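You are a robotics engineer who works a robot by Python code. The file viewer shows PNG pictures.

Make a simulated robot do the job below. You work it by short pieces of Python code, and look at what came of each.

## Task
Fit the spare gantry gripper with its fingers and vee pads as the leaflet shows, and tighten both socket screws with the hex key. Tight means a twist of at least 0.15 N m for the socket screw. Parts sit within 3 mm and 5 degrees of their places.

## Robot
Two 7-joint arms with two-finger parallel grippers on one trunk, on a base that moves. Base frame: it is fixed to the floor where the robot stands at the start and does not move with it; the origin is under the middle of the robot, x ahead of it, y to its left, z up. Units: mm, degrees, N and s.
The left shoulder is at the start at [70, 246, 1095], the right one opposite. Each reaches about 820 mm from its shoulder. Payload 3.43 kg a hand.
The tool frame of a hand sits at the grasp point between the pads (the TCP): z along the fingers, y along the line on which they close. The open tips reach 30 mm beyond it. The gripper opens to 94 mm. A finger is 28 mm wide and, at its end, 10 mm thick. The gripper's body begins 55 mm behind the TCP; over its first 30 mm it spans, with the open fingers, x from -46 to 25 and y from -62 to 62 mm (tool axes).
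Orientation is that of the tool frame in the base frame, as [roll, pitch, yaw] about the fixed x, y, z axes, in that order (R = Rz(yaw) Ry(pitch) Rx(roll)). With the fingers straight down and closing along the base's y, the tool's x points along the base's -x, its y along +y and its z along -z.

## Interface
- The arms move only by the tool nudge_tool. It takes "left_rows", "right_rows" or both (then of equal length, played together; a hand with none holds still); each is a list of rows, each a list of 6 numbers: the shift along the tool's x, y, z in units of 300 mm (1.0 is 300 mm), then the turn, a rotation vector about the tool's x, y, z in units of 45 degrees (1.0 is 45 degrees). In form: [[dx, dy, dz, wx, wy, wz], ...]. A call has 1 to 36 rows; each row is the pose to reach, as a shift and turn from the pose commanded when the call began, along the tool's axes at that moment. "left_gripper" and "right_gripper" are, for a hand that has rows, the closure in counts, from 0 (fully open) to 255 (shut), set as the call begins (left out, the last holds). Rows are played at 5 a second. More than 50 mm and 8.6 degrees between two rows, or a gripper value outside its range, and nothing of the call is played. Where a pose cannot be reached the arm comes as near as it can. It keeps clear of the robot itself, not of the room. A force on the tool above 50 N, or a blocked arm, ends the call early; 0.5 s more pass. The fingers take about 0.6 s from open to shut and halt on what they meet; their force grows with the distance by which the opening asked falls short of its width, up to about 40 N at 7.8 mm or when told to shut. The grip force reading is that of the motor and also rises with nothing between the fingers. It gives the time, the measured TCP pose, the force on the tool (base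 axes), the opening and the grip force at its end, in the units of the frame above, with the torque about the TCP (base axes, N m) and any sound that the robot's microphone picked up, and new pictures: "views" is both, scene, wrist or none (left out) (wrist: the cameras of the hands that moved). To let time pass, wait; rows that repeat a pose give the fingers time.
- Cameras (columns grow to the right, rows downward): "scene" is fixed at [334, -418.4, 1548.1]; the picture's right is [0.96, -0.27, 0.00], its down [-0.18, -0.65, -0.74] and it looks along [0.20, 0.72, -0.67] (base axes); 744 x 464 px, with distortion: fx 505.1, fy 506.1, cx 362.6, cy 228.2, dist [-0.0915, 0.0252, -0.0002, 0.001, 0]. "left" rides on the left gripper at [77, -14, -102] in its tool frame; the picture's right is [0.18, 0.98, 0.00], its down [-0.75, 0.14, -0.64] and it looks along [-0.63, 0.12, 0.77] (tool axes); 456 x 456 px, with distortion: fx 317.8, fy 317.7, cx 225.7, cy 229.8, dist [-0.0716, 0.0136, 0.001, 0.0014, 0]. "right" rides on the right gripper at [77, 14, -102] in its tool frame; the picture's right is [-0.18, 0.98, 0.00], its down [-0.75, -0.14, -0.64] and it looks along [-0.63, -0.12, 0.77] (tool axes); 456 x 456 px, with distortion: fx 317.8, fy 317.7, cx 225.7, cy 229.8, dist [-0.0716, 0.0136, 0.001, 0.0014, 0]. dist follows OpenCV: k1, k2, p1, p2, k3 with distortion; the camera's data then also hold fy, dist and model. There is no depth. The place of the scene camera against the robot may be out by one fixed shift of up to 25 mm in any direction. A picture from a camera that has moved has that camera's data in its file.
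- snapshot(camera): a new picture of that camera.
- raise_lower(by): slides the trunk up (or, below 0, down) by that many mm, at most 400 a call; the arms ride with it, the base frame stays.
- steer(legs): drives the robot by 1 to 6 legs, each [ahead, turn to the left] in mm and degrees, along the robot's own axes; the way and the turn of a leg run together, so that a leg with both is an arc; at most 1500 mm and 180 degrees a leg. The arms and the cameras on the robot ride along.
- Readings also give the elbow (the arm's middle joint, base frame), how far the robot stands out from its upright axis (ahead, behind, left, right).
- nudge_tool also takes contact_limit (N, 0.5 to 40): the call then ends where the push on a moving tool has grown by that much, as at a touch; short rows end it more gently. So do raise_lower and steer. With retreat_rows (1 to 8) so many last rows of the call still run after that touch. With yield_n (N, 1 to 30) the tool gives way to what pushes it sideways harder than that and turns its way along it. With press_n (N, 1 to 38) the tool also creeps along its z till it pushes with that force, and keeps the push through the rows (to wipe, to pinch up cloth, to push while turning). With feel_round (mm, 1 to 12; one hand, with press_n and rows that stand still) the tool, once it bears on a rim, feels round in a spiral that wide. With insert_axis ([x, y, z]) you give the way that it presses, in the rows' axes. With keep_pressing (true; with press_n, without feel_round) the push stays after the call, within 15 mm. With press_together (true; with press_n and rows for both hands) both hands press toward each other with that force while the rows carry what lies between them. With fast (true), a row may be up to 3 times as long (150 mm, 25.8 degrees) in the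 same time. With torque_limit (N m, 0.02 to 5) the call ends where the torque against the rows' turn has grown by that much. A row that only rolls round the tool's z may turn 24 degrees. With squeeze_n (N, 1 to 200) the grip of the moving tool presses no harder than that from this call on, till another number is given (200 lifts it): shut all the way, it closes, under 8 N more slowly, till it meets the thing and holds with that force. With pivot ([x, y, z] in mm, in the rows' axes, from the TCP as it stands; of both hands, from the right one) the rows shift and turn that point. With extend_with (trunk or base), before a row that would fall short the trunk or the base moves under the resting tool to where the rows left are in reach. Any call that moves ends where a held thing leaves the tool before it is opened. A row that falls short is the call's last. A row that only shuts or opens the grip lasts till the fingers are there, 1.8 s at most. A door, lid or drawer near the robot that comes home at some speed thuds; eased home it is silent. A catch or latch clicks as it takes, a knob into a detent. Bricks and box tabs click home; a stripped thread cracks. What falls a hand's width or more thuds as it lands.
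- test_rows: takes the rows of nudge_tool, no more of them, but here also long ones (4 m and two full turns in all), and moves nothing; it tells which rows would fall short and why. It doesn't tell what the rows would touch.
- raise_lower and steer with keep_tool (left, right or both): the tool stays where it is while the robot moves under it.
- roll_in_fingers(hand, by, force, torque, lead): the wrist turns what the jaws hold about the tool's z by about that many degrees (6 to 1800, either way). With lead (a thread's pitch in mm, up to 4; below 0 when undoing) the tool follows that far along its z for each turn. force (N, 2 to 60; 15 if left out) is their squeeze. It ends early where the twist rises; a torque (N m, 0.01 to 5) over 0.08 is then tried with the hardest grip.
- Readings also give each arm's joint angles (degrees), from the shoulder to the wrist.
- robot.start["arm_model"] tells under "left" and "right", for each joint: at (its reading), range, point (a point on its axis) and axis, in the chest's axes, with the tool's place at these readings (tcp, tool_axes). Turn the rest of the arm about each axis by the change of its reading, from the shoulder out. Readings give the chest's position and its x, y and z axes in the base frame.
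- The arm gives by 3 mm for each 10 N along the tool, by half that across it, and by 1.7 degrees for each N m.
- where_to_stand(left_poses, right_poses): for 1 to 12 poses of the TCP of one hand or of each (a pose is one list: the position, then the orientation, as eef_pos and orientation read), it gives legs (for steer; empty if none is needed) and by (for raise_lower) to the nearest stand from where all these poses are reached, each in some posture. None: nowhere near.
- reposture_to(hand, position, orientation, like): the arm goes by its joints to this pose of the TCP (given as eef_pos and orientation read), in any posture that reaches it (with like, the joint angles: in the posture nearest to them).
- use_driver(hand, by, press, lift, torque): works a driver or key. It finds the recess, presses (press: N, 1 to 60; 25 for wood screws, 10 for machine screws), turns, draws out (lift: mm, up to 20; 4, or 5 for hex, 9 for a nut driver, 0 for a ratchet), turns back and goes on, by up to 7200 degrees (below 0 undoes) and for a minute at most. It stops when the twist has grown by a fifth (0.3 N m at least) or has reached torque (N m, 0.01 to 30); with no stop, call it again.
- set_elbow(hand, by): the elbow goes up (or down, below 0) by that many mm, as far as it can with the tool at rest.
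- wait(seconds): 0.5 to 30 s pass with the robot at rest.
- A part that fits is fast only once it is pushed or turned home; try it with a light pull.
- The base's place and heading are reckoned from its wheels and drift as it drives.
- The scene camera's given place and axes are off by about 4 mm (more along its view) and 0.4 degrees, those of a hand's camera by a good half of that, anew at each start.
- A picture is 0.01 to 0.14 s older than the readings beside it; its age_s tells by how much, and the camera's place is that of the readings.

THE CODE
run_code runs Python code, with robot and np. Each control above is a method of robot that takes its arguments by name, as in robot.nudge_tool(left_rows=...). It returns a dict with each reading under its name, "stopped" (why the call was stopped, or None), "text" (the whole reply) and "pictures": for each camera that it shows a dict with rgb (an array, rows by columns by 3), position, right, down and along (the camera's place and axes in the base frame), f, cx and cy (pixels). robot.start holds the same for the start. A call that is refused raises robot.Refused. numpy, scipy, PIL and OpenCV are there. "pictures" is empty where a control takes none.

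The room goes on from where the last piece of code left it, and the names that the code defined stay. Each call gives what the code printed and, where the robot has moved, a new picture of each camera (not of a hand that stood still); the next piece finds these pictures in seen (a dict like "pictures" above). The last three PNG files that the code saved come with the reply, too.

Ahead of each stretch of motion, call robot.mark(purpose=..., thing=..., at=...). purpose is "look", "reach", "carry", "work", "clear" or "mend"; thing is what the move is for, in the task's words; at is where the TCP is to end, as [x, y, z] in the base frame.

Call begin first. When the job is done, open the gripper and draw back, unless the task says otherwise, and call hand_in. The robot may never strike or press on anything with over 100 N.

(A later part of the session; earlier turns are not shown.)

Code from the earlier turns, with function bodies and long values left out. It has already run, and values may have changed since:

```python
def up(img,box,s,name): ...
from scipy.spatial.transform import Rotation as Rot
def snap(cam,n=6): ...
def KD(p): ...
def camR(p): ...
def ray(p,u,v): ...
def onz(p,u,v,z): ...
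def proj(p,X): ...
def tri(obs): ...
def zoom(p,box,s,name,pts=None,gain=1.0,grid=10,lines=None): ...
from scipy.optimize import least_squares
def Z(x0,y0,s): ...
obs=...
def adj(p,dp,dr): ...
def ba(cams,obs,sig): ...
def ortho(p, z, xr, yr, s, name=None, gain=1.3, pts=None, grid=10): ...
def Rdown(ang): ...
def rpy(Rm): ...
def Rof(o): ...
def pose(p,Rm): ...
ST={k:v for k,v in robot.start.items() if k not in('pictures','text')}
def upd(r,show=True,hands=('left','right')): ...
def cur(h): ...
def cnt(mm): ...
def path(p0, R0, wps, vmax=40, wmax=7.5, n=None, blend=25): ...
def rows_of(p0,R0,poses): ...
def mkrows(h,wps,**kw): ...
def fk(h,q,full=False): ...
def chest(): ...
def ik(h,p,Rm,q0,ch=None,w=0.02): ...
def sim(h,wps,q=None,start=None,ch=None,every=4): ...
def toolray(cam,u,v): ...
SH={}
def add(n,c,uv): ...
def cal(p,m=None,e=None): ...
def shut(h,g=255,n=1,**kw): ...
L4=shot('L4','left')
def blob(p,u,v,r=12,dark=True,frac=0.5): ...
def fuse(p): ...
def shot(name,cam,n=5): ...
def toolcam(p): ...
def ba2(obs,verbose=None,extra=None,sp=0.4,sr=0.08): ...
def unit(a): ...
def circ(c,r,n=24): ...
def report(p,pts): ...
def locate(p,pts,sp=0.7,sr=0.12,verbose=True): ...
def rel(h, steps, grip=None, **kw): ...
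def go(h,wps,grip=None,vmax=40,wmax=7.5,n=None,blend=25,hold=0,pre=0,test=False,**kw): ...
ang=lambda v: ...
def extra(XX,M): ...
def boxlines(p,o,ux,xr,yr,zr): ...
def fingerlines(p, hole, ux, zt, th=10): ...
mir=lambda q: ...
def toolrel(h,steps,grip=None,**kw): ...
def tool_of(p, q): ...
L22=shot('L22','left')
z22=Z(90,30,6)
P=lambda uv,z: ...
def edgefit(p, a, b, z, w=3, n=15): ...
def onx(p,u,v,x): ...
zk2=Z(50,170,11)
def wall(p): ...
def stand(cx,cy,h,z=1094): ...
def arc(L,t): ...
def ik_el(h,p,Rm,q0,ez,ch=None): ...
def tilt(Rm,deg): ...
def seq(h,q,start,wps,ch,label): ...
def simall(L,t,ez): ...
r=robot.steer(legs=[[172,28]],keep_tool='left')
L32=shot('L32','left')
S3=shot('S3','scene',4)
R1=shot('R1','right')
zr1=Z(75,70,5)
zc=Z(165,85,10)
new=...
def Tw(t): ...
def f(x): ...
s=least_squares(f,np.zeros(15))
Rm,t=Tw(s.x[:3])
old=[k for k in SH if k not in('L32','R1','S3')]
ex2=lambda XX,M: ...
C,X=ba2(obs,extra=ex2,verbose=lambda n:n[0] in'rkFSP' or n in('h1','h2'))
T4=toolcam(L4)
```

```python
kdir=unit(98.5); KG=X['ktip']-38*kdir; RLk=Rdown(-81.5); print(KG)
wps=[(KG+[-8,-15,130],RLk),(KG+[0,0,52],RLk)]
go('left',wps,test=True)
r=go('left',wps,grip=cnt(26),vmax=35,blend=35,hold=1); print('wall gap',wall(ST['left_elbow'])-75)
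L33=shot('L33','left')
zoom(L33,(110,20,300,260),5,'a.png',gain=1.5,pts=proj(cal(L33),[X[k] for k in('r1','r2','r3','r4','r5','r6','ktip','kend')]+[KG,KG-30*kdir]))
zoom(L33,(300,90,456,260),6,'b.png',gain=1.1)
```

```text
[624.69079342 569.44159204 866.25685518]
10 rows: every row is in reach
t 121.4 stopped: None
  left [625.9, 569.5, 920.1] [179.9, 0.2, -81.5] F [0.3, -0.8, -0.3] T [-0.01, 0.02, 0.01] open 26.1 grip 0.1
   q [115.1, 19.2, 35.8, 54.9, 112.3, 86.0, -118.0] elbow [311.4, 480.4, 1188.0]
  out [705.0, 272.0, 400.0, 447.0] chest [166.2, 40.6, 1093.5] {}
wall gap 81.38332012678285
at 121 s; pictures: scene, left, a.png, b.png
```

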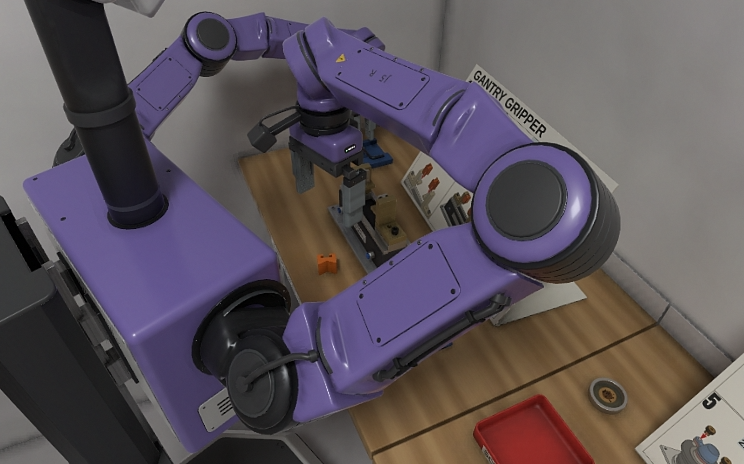

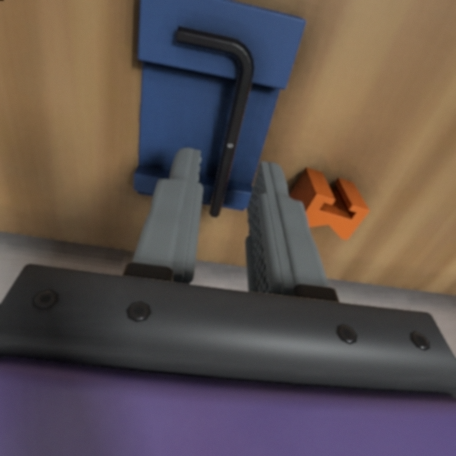

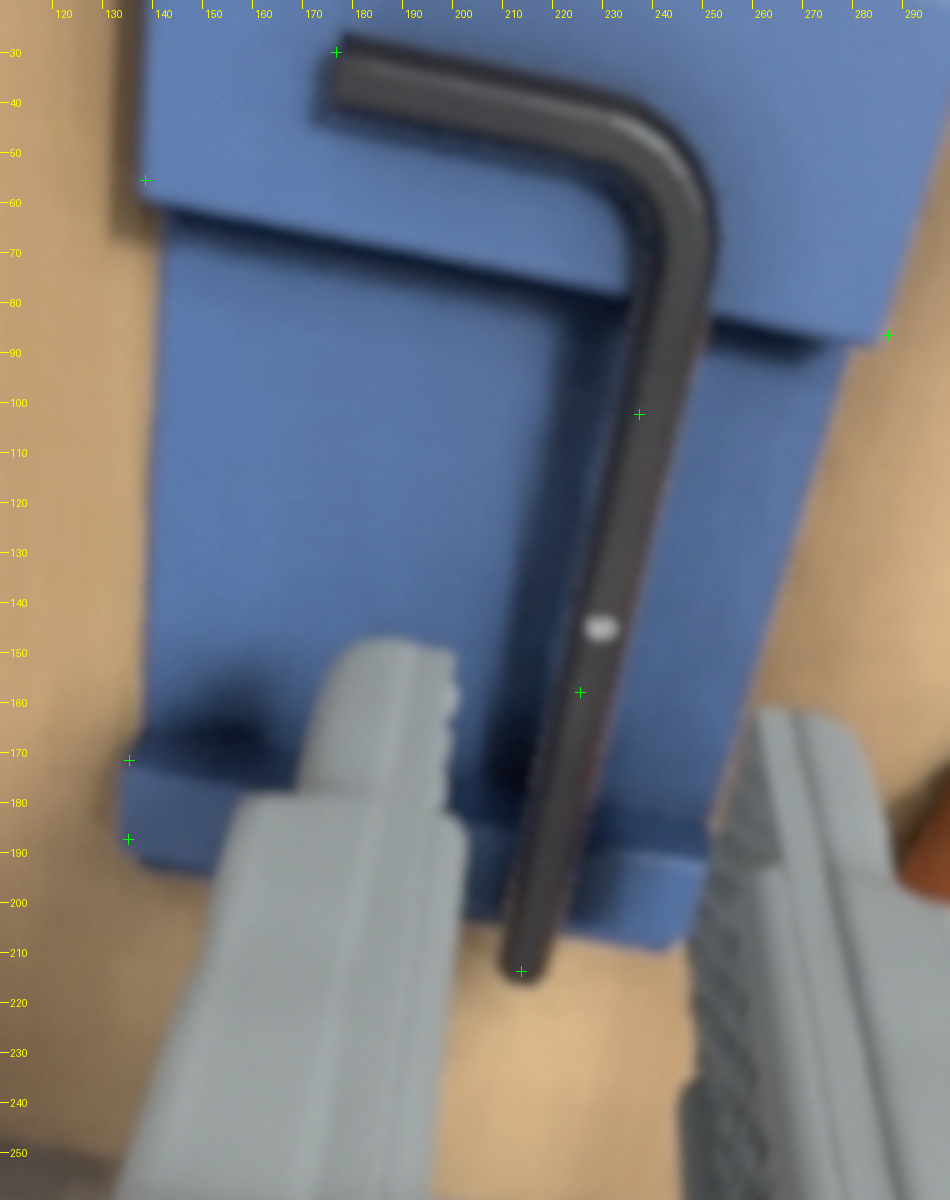

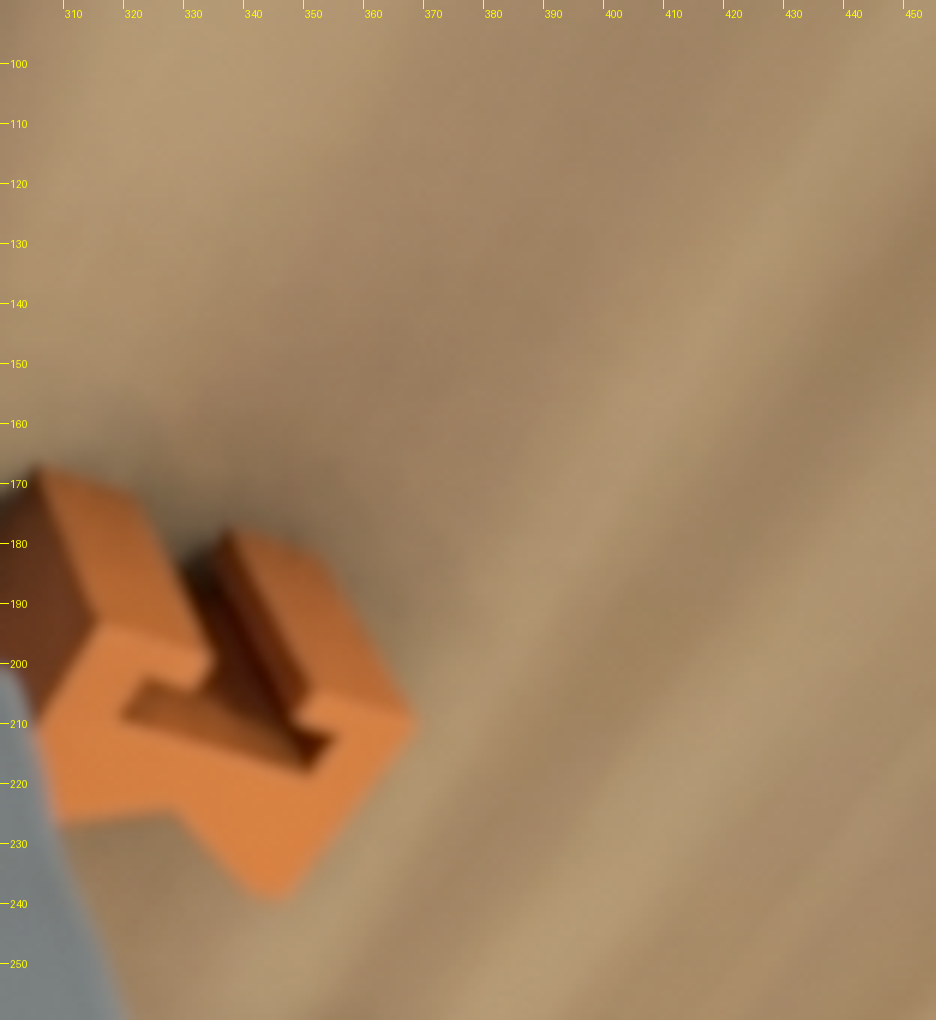

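```python
z33=Z(110,20,5); zt=L33['tcp'][2]-866.3
for n,u,dz in(('tip',(523,972),0),('mid',(675,340),-3),('mid2',(570,770),-3),('end',(338,85),-3),('short',(560,130),-3),('top edge',(560,80),0),('blk',(620,850),3.7),('blk near',(780,335),3.7)):
    print(n,onz(T4,*z33(*u),zt+dz).round(1))
a=onz(T4,*z33(675,340),zt-3); b=onz(T4,*z33(535,930),zt-3); yaw=np.degrees(np.arctan2(a[1]-b[1],a[0]-b[0])); y0=b[1]+(a[1]-b[1])*(0-b[0])/(a[0]-b[0]); print(yaw,y0)
dz=zt-19
r=toolrel('left',[[0,y0*k,dz*f,0,0,yaw*k] for k,f in((.5,.25),(1,.58),(1,.84),(1,.96),(1,1))],contact_limit=8)
L34=shot('L34','left')
zoom(L34,(130,20,300,290),4.5,'a.png',gain=1.5,pts=proj(T4,[[x,0,19] for x in(-38,-14,0,14,40)]))
```

```text
tip [-37.8   0.6  54.3]
mid [38.4  1.9 51.3]
mid2 [-7.5  0.8 51.3]
end [ 53.6 -30.4  51.3]
short [ 53.5 -11.5  51.3]
top edge [ 56.9 -12.1  54.3]
blk [-20.8   9.1  58. ]
blk near [39.  12.3 58. ]
1.0922440095454882 1.1911718678139014
t 123.5 stopped: None
  left [622.7, 569.4, 883.0] [179.8, 0.1, -82.3] F [-0.4, 0.1, 0.3] T [0.0, -0.03, -0.02] open 26.1 grip 0.1
   q [111.5, 19.8, 36.5, 55.4, 111.9, 81.9, -116.7] elbow [317.5, 486.7, 1175.2]
  out [704.0, 272.0, 403.0, 447.0] chest [166.2, 40.7, 1093.5] {}
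at 123 s; pictures: scene, left, a.png
```

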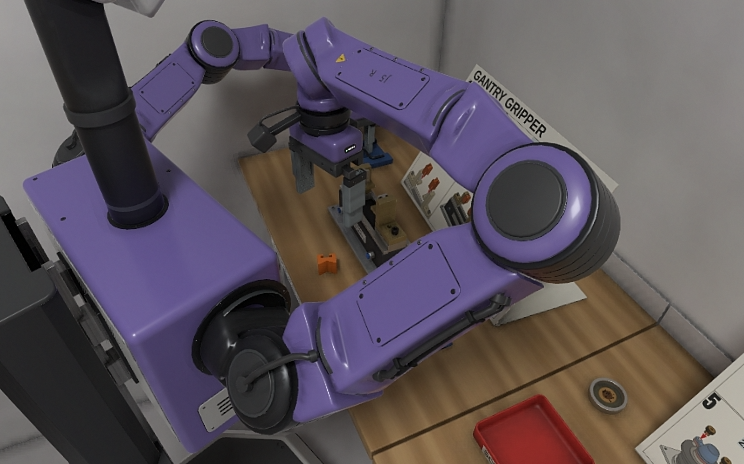

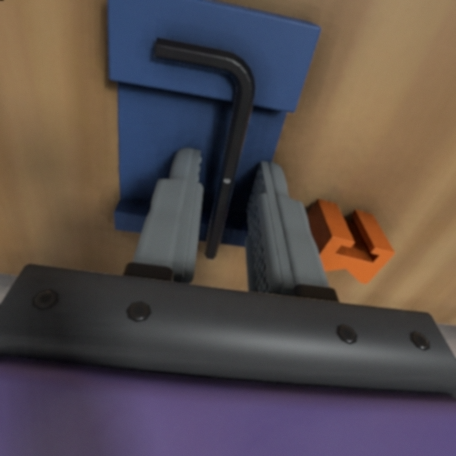

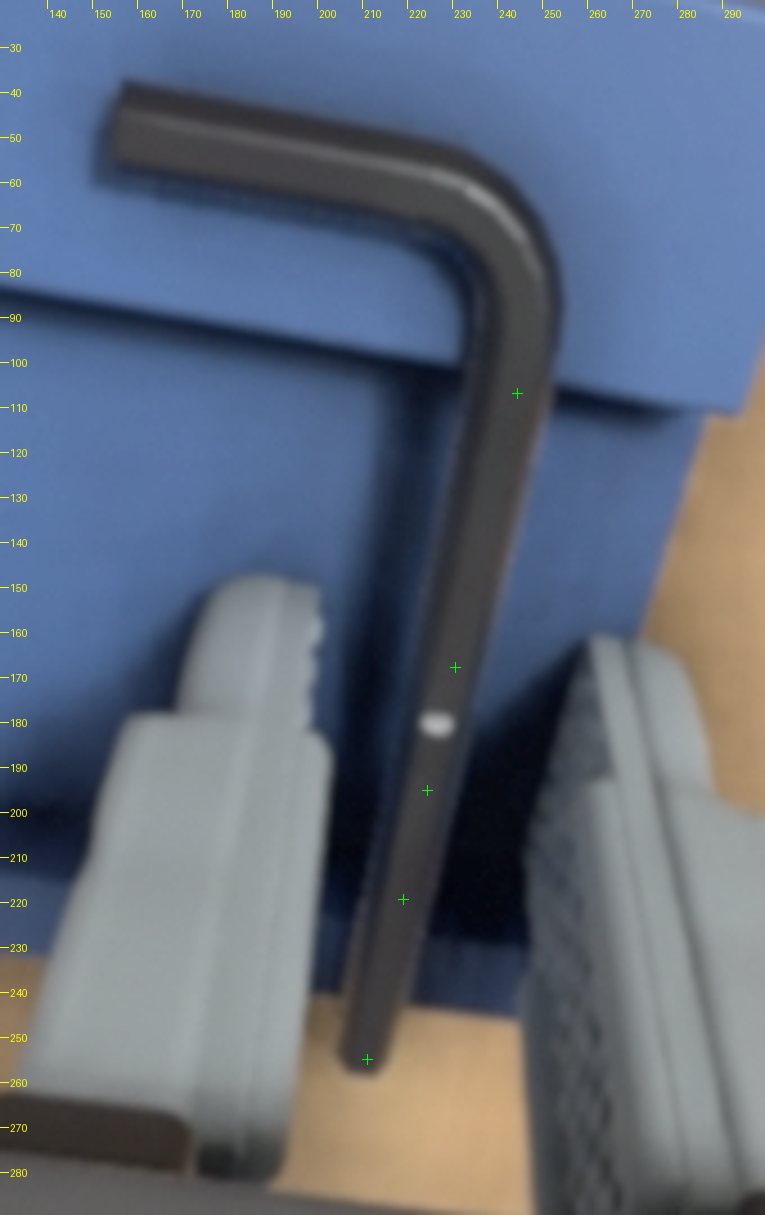

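```python
r=shut('left')
L35=shot('L35','left'); KPICK=(L35['tcp'].copy(),L35['Rt'].copy())
zoom(L35,(130,20,300,290),4.5,'a.png',gain=1.5,pts=proj(T4,[[x,0,17] for x in(-38,-14,0,14,40)]))
```

```text
t 124.0 stopped: None
  left [623.6, 569.1, 884.1] [179.8, 0.1, -82.3] F [0.4, 0.4, 0.0] T [0.02, -0.02, -0.02] open 5.5 grip 40.5
   q [111.5, 19.8, 36.5, 55.3, 111.9, 82.0, -116.7] elbow [317.5, 486.7, 1175.2]
  out [704.0, 272.0, 403.0, 447.0] chest [166.2, 40.7, 1093.5] {}
at 124 s; pictures: scene, left, a.png
```

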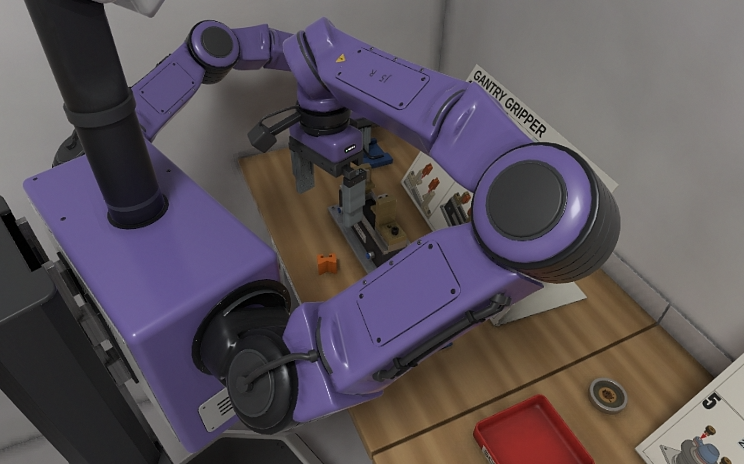

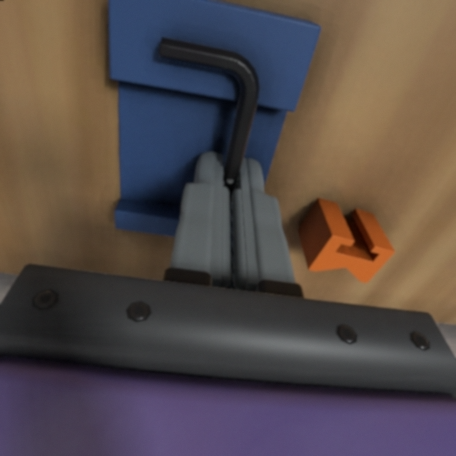

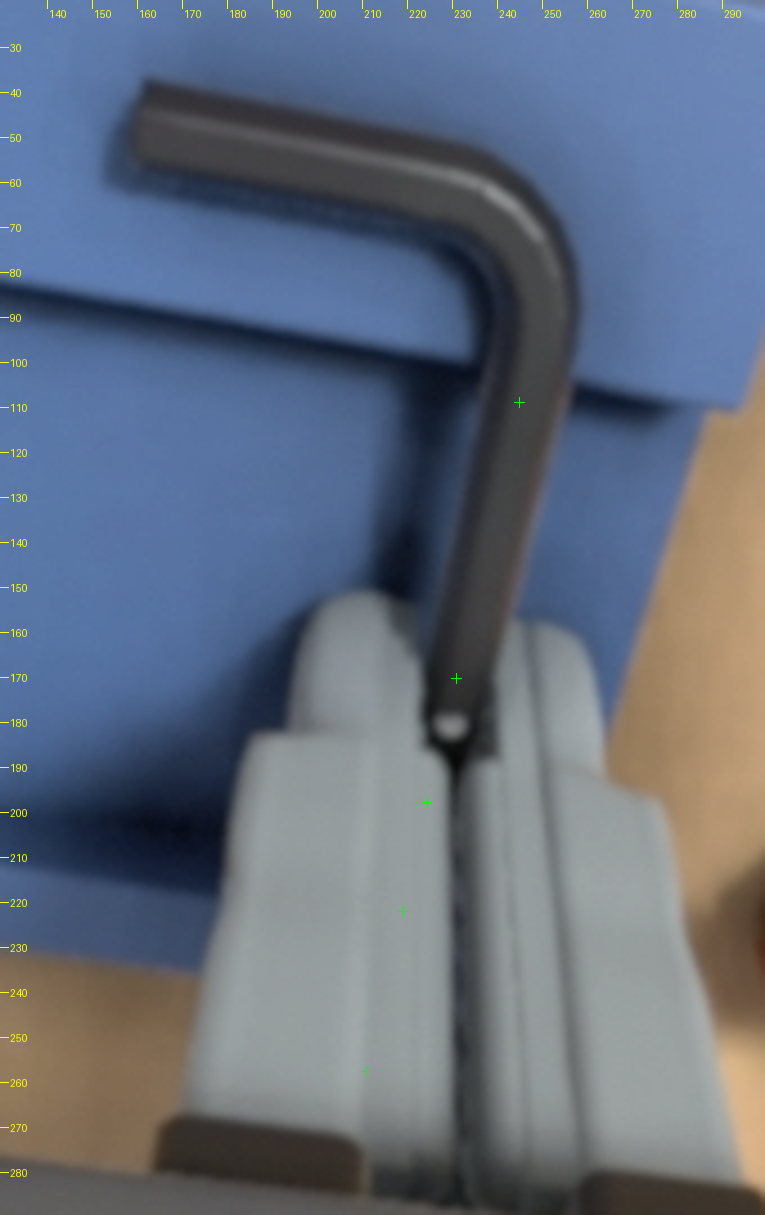

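```python
def go2(wl,wr,gl=None,gr=None,vmax=40,wmax=7.5,blend=25,hold=0,test=False,prel=0,prer=0,**kw):
    n=max(len(mkrows('left',wl,vmax=vmax,wmax=wmax,blend=blend))+prel,len(mkrows('right',wr,vmax=vmax,wmax=wmax,blend=blend))+prer)
    a=[[0.]*6]*prel+mkrows('left',wl,vmax=vmax,wmax=wmax,blend=blend,n=n-prel); b=[[0.]*6]*prer+mkrows('right',wr,vmax=vmax,wmax=wmax,blend=blend,n=n-prer)
    a+=[a[-1]]*hold; b+=[b[-1]]*hold
    if test:
        r=robot.test_rows(left_rows=a,right_rows=b); print(len(a),r['text']); return r
    if gl is not None: kw['left_gripper']=gl
    if gr is not None: kw['right_gripper']=gr
    return upd(robot.nudge_tool(left_rows=a,right_rows=b,**kw))
RLh=tilt(Rdown(-81.5),27); HP=np.array([578,415,1060.]); pLh=HP-17.5*RLh[:,2]
R_LR=np.array([[0,1,0],[0,0,-1],[-1,0,0.]]).T   # right tool axes in the left tool frame
RRh=RLh@R_LR; pRh=pLh+RLh@np.array([60.5,0.2,17.5]); print(pLh,pRh,np.linalg.det(RRh))
p0,R0_=cur('left')
wl=[(p0+[0,0,60],R0_),(p0+[-12,-45,165],tilt(Rdown(-81.5),10)),(pLh,RLh)]
wr=[(pRh-62*RRh[:,2],RRh)]
sim('left',wl); sim('right',wr); go2(wl,wr,test=True)
```

```text
[ 576.8256788   422.85756661 1075.59261417] [ 585.76999538  361.65665312 1087.46642523] 1.0
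0 [624. 569. 901.] [ 113.   20.   36.   55.  112.   84. -118.] 0.0 elbow [ 312.  486. 1181.]
4 [ 614.  535. 1024.] [ 125.   21.   38.   57.  115.  100. -124.] 0.0 elbow [ 286.  479. 1235.]
8 [ 581.  434. 1073.] [ 134.   31.   46.   76.  125.   97. -113.] 0.0 elbow [ 233.  500. 1258.]
9 [ 577.  423. 1076.] [ 134.   32.   47.   78.  127.   96. -111.] 0.0 elbow [ 229.  502. 1258.]
0 [ 455.  139. 1104.] [ 140.   35.   81.  122.  104.  101. -128.] 0.0 elbow [ 554. -193. 1287.]
4 [ 515.  212. 1109.] [ 128.   41.   83.  117.  103.   76. -118.] 0.0 elbow [ 587. -208. 1237.]
8 [ 578.  287. 1114.] [ 113.   43.   86.  111.  103.   45. -108.] 0.0 elbow [ 614. -202. 1183.]
10 [ 594.  307. 1116.] [ 109.   42.   87.  109.  103.   37. -106.] 0.0 elbow [ 619. -194. 1168.]
11 every row is in reach
at 124 s; pictures: scene
```

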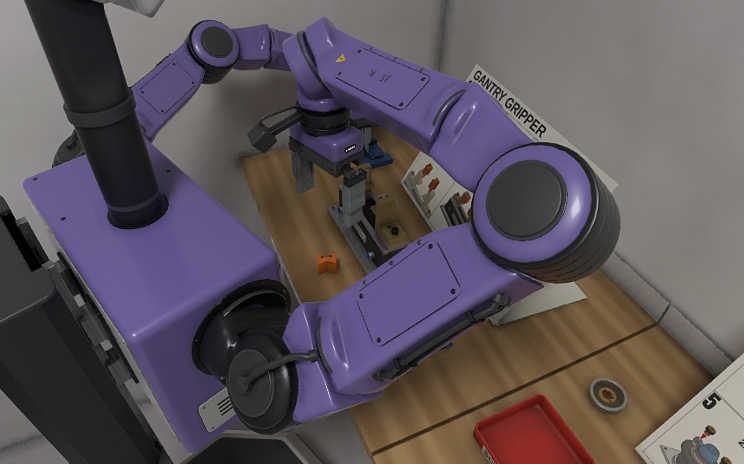

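```python
robot.mark(purpose='carry',thing='hex key',at=[float(v) for v in pLh])
r=go2(wl,wr,gr=cnt(30),vmax=32,wmax=6,hold=1); print('wall gap',wall(ST['left_elbow'])-75)
L36=shot('L36','left'); R2=shot('R2','right')
KL={'tip':[-38,0.2,17.5],'mid':[14,0.2,17.5],'corner':[54.3,0.2,17.5],'end':[54.3,-31.3,17.5]}
kp=[L36['tcp']+L36['Rt']@np.array(v) for v in KL.values()]
zoom(R2,(120,60,340,280),5,'a.png',gain=1.4,pts=proj(cal(R2),kp))
zoom(L36,(100,0,340,240),5,'b.png',gain=1.3,pts=proj(T4,list(KL.values())))
```

```text
t 127.3 stopped: None
  left [576.2, 424.3, 1075.5] [179.9, -26.8, -81.7] F [-0.5, -0.1, -0.8] T [0.02, 0.02, -0.01] open 5.5 grip 40.5
   q [134.1, 31.6, 47.0, 78.4, 126.7, 95.6, -111.5] elbow [228.6, 501.1, 1258.1]
  right [593.2, 305.0, 1117.3] [117.0, 0.3, -171.4] F [-1.1, 0.4, -0.5] T [-0.01, -0.02, 0.02] open 30.1 grip 0.0
   q [108.2, 42.4, 87.7, 109.6, 101.9, 37.2, -105.9] elbow [621.9, -195.1, 1163.0]
  out [615.0, 272.0, 460.0, 483.0] chest [166.2, 40.7, 1093.9] {}
wall gap 49.48038827258317
at 127 s; pictures: scene, right, left, a.png, b.png
```

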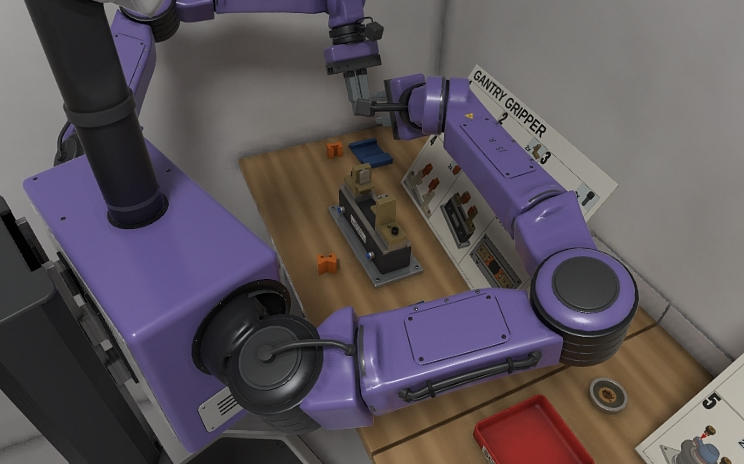

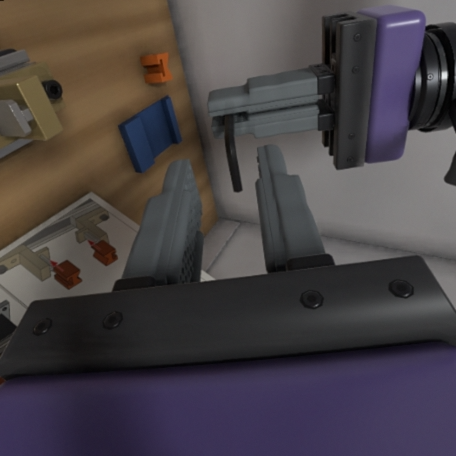

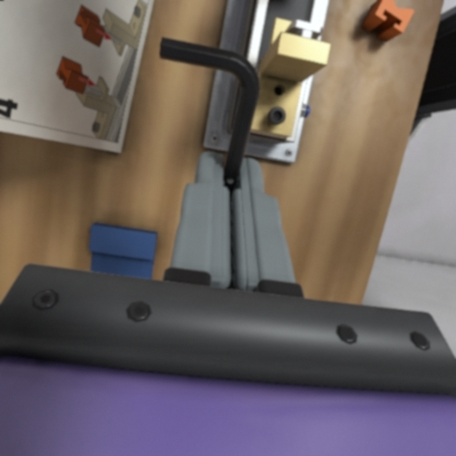

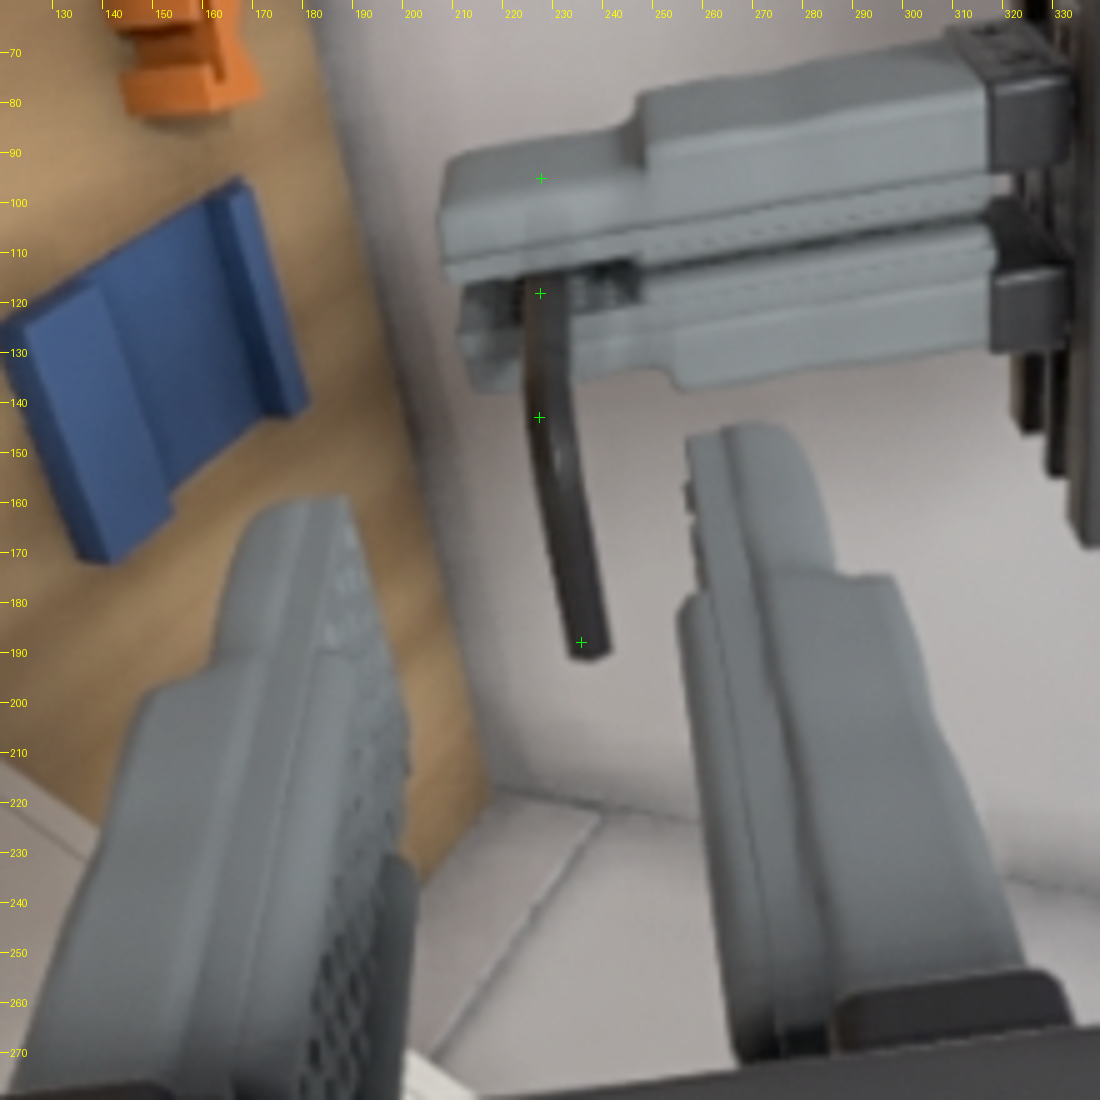

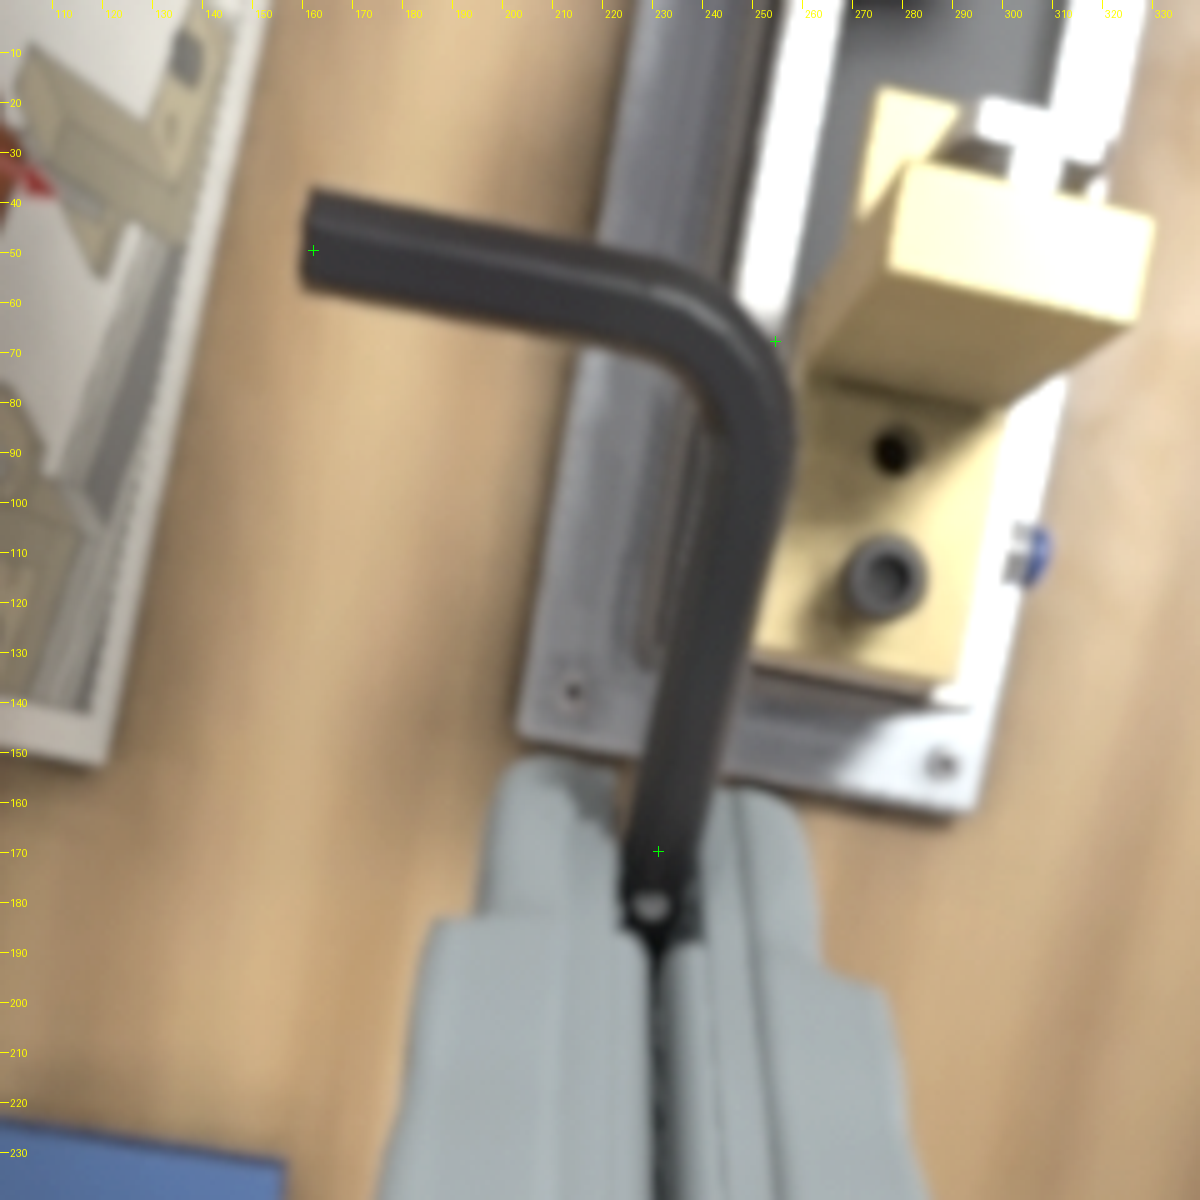

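```python
robot.mark(purpose='reach',thing='hex key',at=[float(v) for v in pRh])
pt=L36['tcp']+L36['Rt']@np.array([60.8,0.2,17.5]); Rt=L36['Rt']@R_LR
d=R2['Rt'].T@(pt-R2['tcp']); w=np.degrees(Rot.from_matrix(R2['Rt'].T@Rt).as_rotvec()); print(d,w)
d=d+np.array([-0.5,0.5,0])
r=toolrel('right',[[d[0]*k,d[1]*k,d[2]*f,*(w*k)] for k,f in((.4,.15),(.8,.4),(1,.65),(1,.85),(1,.96),(1,1),(1,1))],contact_limit=None) if False else toolrel('right',[[d[0]*k,d[1]*k,d[2]*f,*(w*k)] for k,f in((.4,.15),(.8,.4),(1,.65),(1,.85),(1,.96),(1,1),(1,1))])
R3=shot('R3','right'); L37=shot('L37','left'); TR=toolcam(R3)
KR={'corner':[0,0,6.5],'end':[-31.5,0,6.5],'mid':[0,0,46.8],'a':[0,0,26]}
zoom(R3,(150,110,330,290),6,'a.png',gain=1.4,pts=proj(TR,list(KR.values())))
zoom(L37,(100,0,340,240),5,'b.png',gain=1.3)
```

```text
[-0.22326607  0.26953762 64.42753333] [-0.22250606 -0.19102135  0.42078763]
t 128.8 stopped: None
  right [586.2, 363.2, 1087.9] [117.0, -0.3, -171.9] F [0.5, -0.3, -1.5] T [0.0, 0.03, 0.01] open 30.1 grip 0.1
   q [106.2, 31.5, 84.8, 102.1, 97.3, 31.7, -99.2] elbow [623.6, -140.1, 1167.7]
  out [615.0, 272.0, 462.0, 436.0] chest [166.3, 40.7, 1093.9] {}
at 129 s; pictures: scene, right, a.png, b.png
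```

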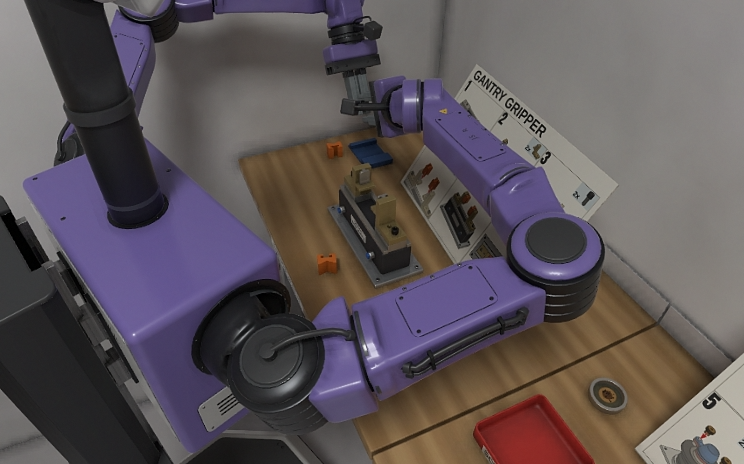

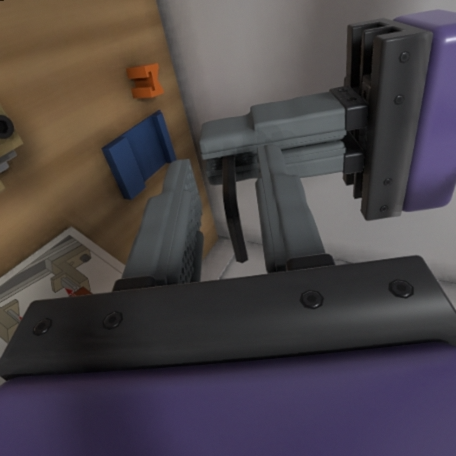

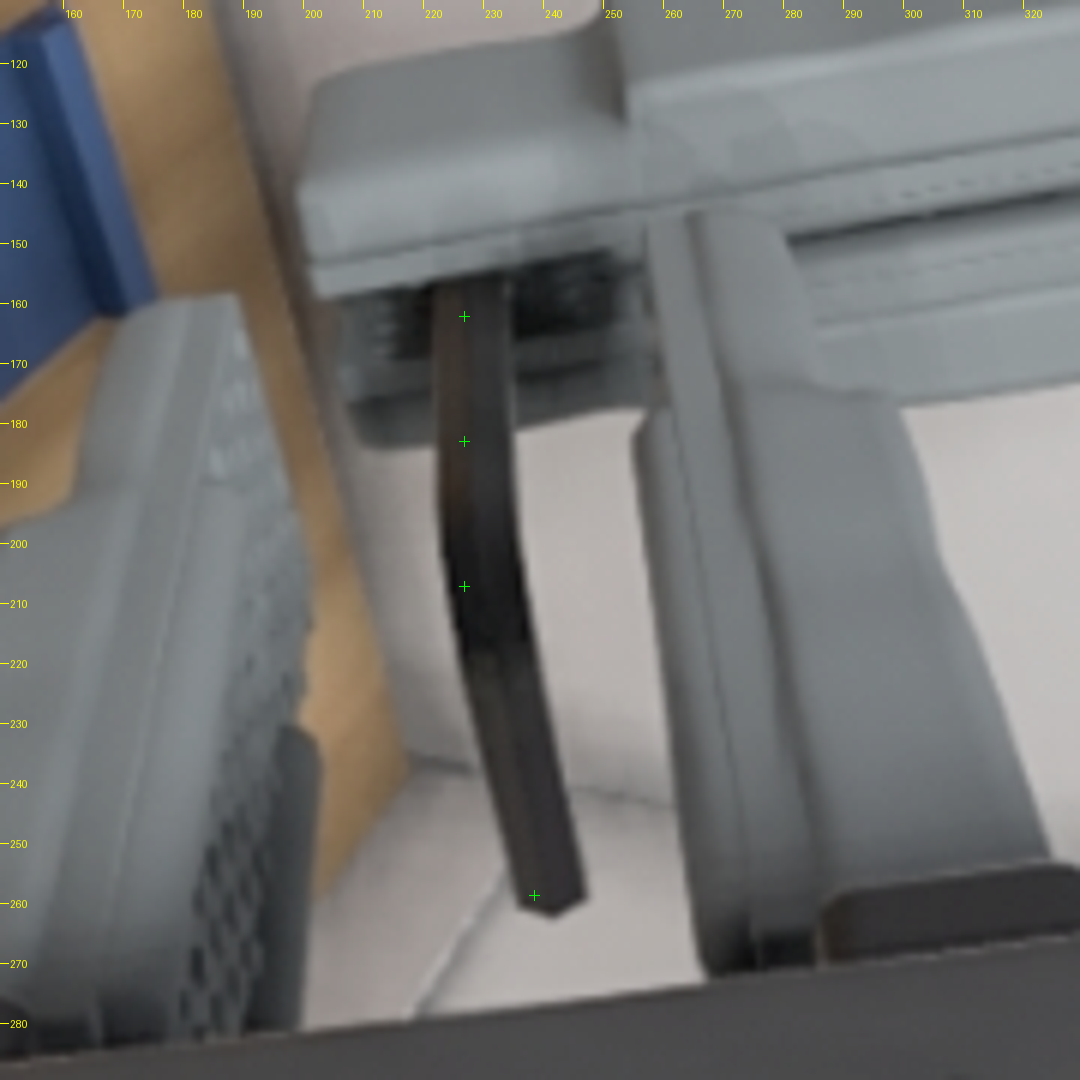

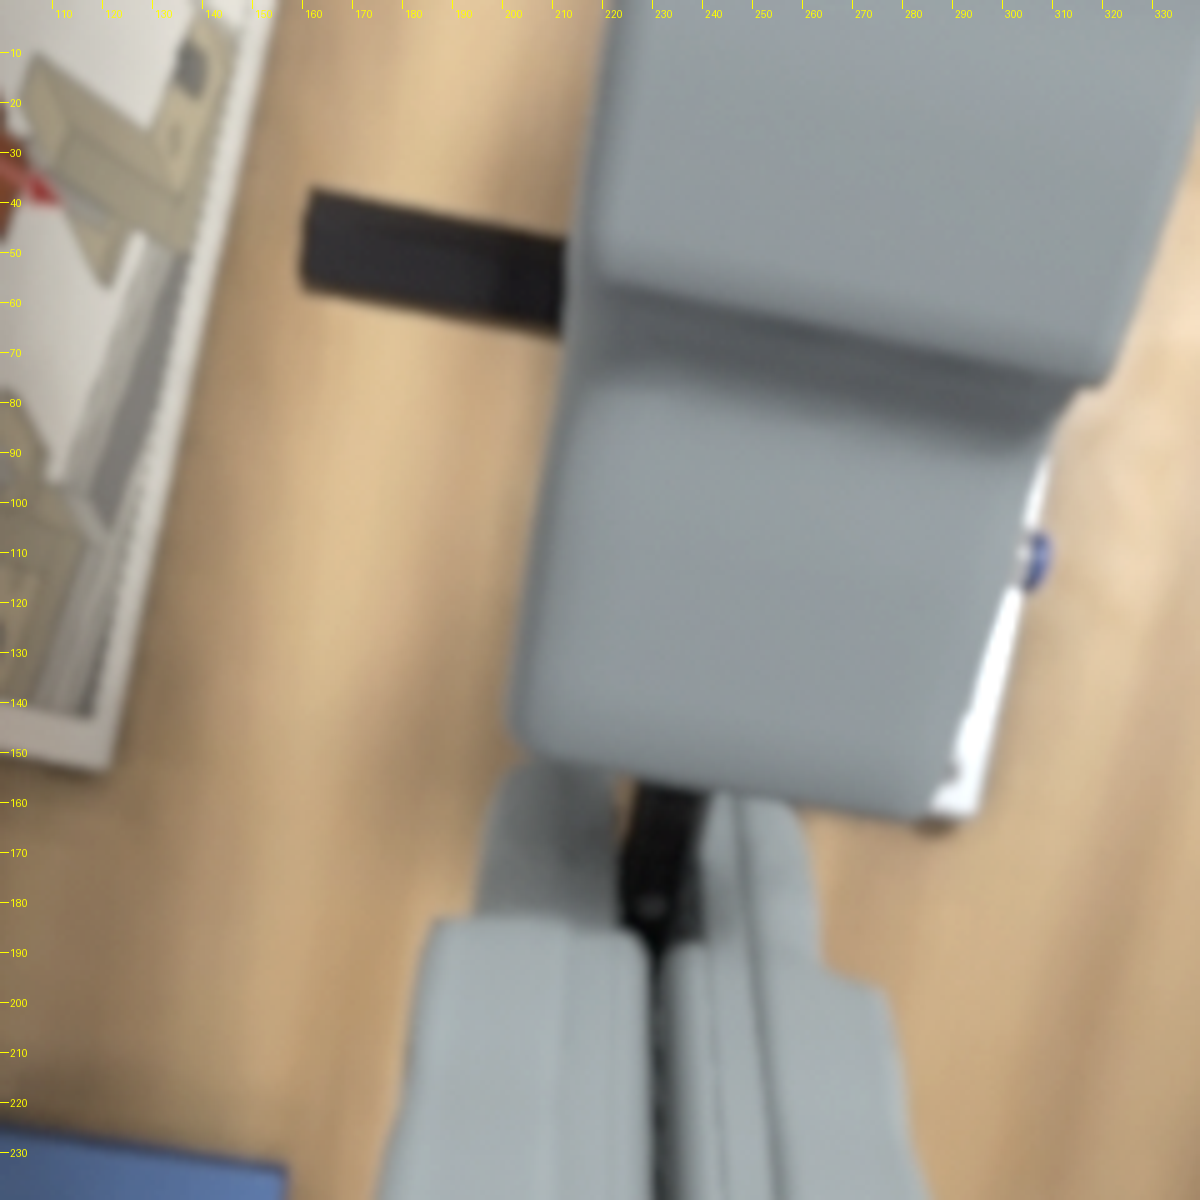

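```python
z3r=Z(150,110,6); z37=Z(100,0,5)
def ony(p,u,v,y):
    d=ray(p,u,v); o=np.array(p['position'],float); return o+d*(y-o[1])/d[1]
print('tip corners',onz(TR,*z3r(236,293),30),onz(TR,*z3r(648,222),30),'far corner',ony(TR,*z3r(314,622),-15.5))
print('key long',[onx(TR,*z3r(*u),0).round(2) for u in((472,300),(476,450))],'end',ony(TR,*z3r(552,905),0.8).round(1),onz(TR,*z3r(552,905),6.5).round(1))
print('right finger in left frame',[onz(T4,*z37(*u),z).round(1) for u,z in(((510,720),1),((950,760),-4),((540,500),1),((1040,480),-4),((740,790),-2),((590,100),1),((1160,150),-6))])
print('key',[onz(T4,*z37(*u),17.5).round(1) for u in((305,240),(560,290),(668,820))])
print('rel',L37['Rt'].T@(R3['tcp']-L37['tcp']),np.degrees(Rot.from_matrix(R3['Rt'].T@L37['Rt']@R_LR).as_rotvec()))
```

```text
tip corners [ 14.00332718 -15.35405838  30.        ] [14.0796233  16.62598498 30.        ] far corner [-14.39387427 -15.5         24.88447314]
key long [array([ 0.  ,  0.71, 49.68]), array([ 0.  ,  0.94, 24.51])] end [-36.9   0.8  10.5] [-32.9   1.3   6.5]
right finger in left frame [array([ 31. , -13.8,   1. ]), array([36. , 14.9, -4. ]), array([ 45.9, -14. ,   1. ]), array([54.3, 14.5, -4. ]), array([30.3,  2.2, -2. ]), array([ 67.8, -14.7,   1. ]), array([72.1, 14.4, -6. ])]
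key [array([ 54.9, -31.9,  17.5]), array([ 54.8, -14.8,  17.5]), array([17. ,  0.4, 17.5])]
rel [62.31843822 -0.04936609 17.35417231] [ 0.39513347 -0.01257962 -0.62178569]
at 129 s; pictures: none, as the robot has not moved
```

```python
r=shut('right')
HO=dict(L=(L37['tcp'].copy(),L37['Rt'].copy()),R=(R3['tcp'].copy(),R3['Rt'].copy()))
print(ST['left_wrist_force'],ST['left_torque'])
robot.mark(purpose='clear',thing='hex key',at=[612,555,1060])
p0,R0_=cur('left')
wl=[(p0-40*R0_[:,2],R0_),(np.array([598,510,1105]),tilt(Rdown(-68),12)),(np.array([612,555,1070]),Rdown(-50))]
r=go('left',wl,grip=cnt(26),pre=1,vmax=30,blend=15); print('wall gap',wall(ST['left_elbow'])-75)
R4=shot('R4','right')
zoom(R4,(150,70,330,290),6,'a.png',gain=1.4,pts=proj(TR,[[0,0.6,100.3],[0,0.6,60],[0,0.6,32]]))
```

```text
t 129.3 stopped: None
  right [586.4, 363.3, 1088.0] [116.9, -0.2, -171.9] F [0.3, -0.2, 1.4] T [0.0, 0.0, 0.04] open 5.6 grip 39.8
   q [106.1, 31.5, 84.8, 102.0, 97.3, 31.7, -99.3] elbow [625.9, -141.1, 1165.0]
  out [616.0, 272.0, 462.0, 436.0] chest [166.3, 40.7, 1093.9] {}
[0.3, 1.6, -1.4] [0.04, 0.01, 0.02]
t 132.0 stopped: None
  left [612.9, 555.5, 1072.8] [179.9, 0.3, -50.2] F [-0.2, 0.6, 0.8] T [0.0, -0.01, -0.01] open 25.7 grip 0.0
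   q [129.9, 15.6, 31.9, 51.3, 112.9, 105.6, -98.0] elbow [292.0, 454.2, 1254.0]
  out [687.0, 272.0, 381.0, 436.0] chest [166.8, 41.4, 1092.7] {}
wall gap 104.66323296354989
at 132 s; pictures: scene, right, left, a.png
```

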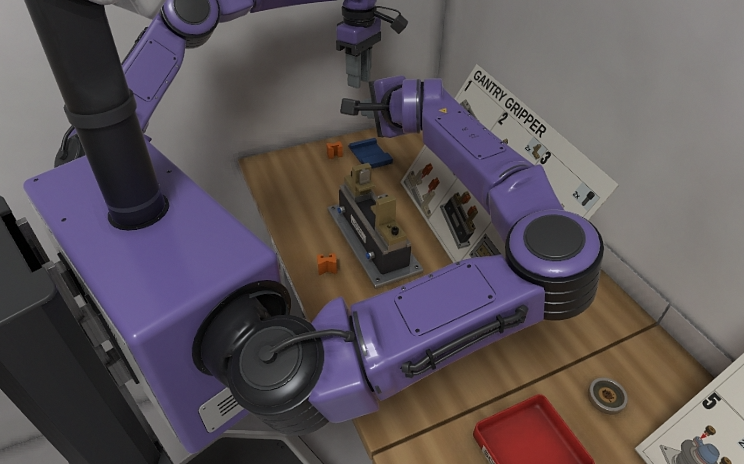

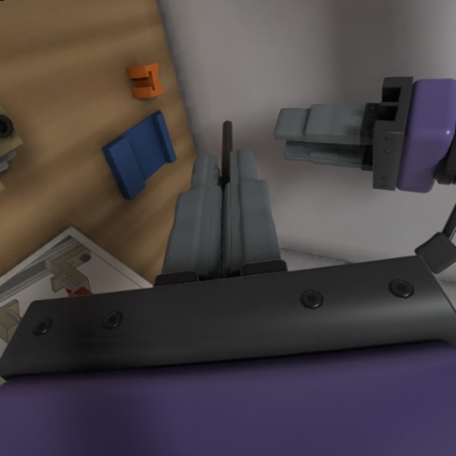

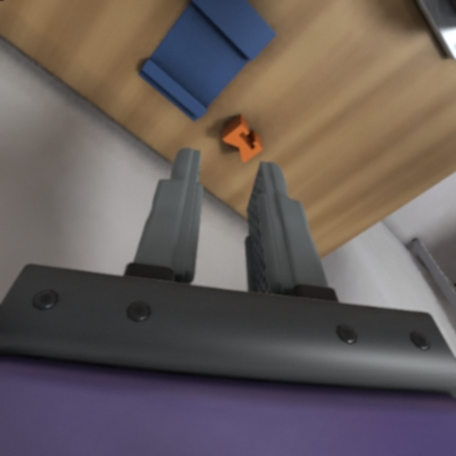

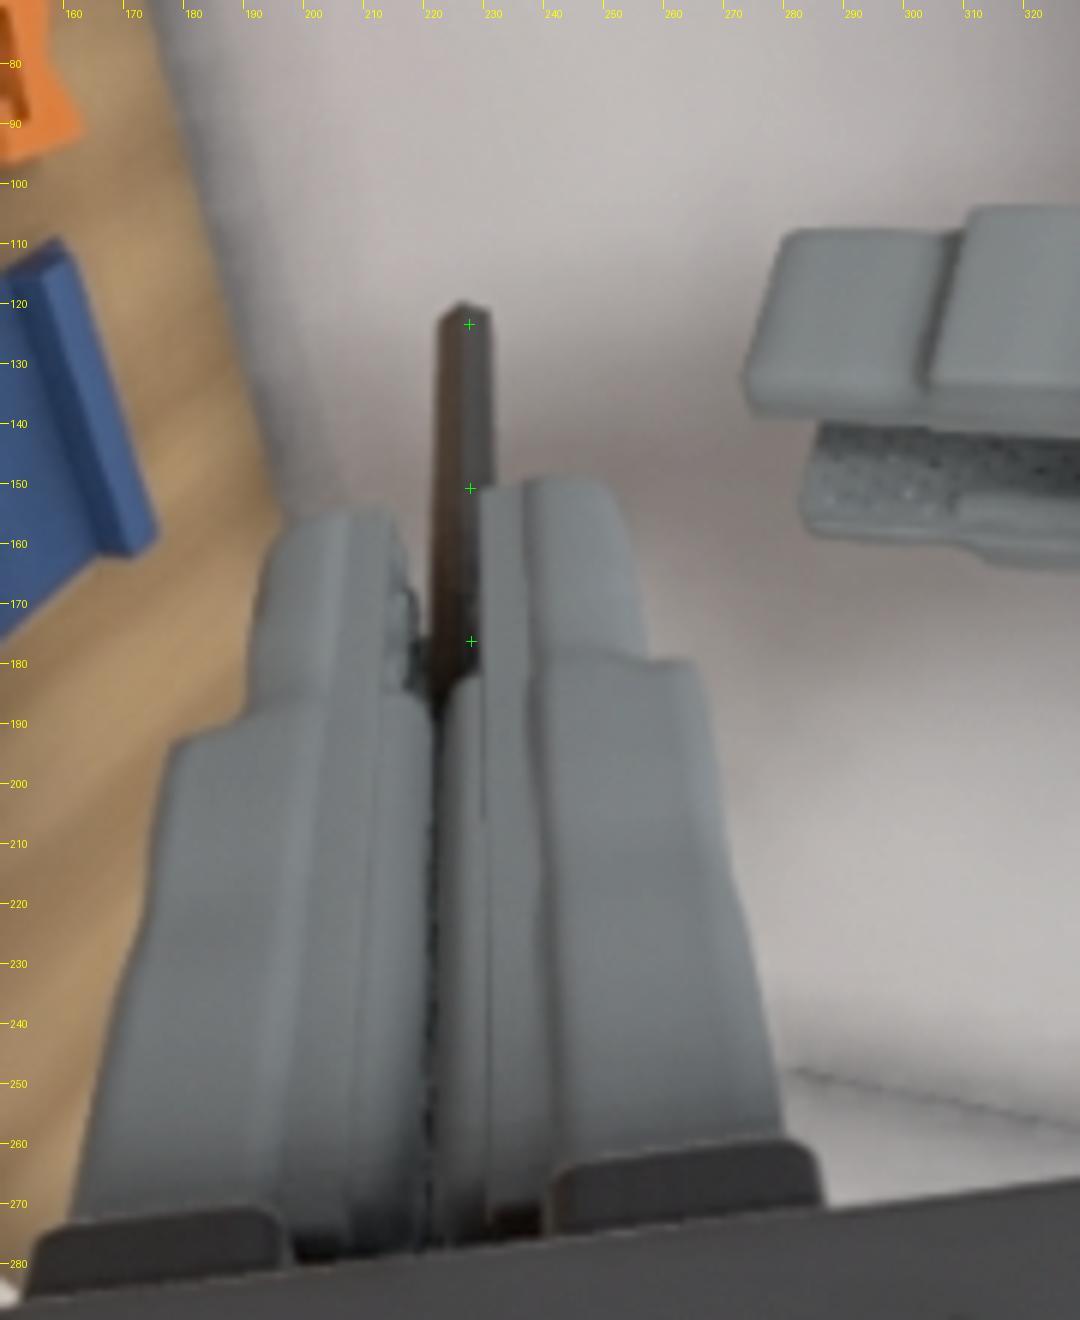

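```python
S2top=np.array([546.5,356.4,952.4])
robot.mark(purpose='carry',thing='hex key',at=[546.5,356.4,1060])
wr=[(S2top+[0,3,140],Rdown(150)),(S2top+[0,0,116],Rdown(150))]
sim('right',wr); go('right',wr,test=True)
r=go('right',wr,vmax=25,wmax=7,blend=12,hold=1)
R5=shot('R5','right')
zoom(R5,(150,20,310,180),7,'a.png',gain=1.5,pts=list(proj(cal(R5),[S2top,X['ps3'],X['ps4']]))+list(proj(TR,[[0,0.2,100.3],[0,0.2,116]])))
```

```text
0 [ 585.  363. 1088.] [110.  30.  82. 102.  98.  34. -97.] 0.0 elbow [ 621. -136. 1179.]
4 [ 570.  362. 1090.] [123.  19.  77.  93.  99.  58. -87.] 0.0 elbow [ 587.  -90. 1241.]
8 [ 555.  360. 1091.] [129.   2.  71.  74. 104.  87. -91.] 0.0 elbow [ 539.  -22. 1269.]
12 [ 547.  356. 1068.] [129.  -8.  66.  62. 105. 104. -95.] 0.0 elbow [ 513.   22. 1260.]
13 rows: every row is in reach
t 135.4 stopped: None
  right [544.3, 356.1, 1066.8] [179.9, -0.1, 149.7] F [-0.3, 0.3, -0.2] T [-0.02, 0.0, 0.01] open 5.1 grip 39.6
   q [128.5, -8.1, 66.2, 62.7, 104.5, 103.8, -94.2] elbow [513.6, 19.2, 1260.3]
  out [686.0, 272.0, 382.0, 309.0] chest [166.4, 41.5, 1092.7] {}
at 135 s; pictures: scene, right, a.png
```

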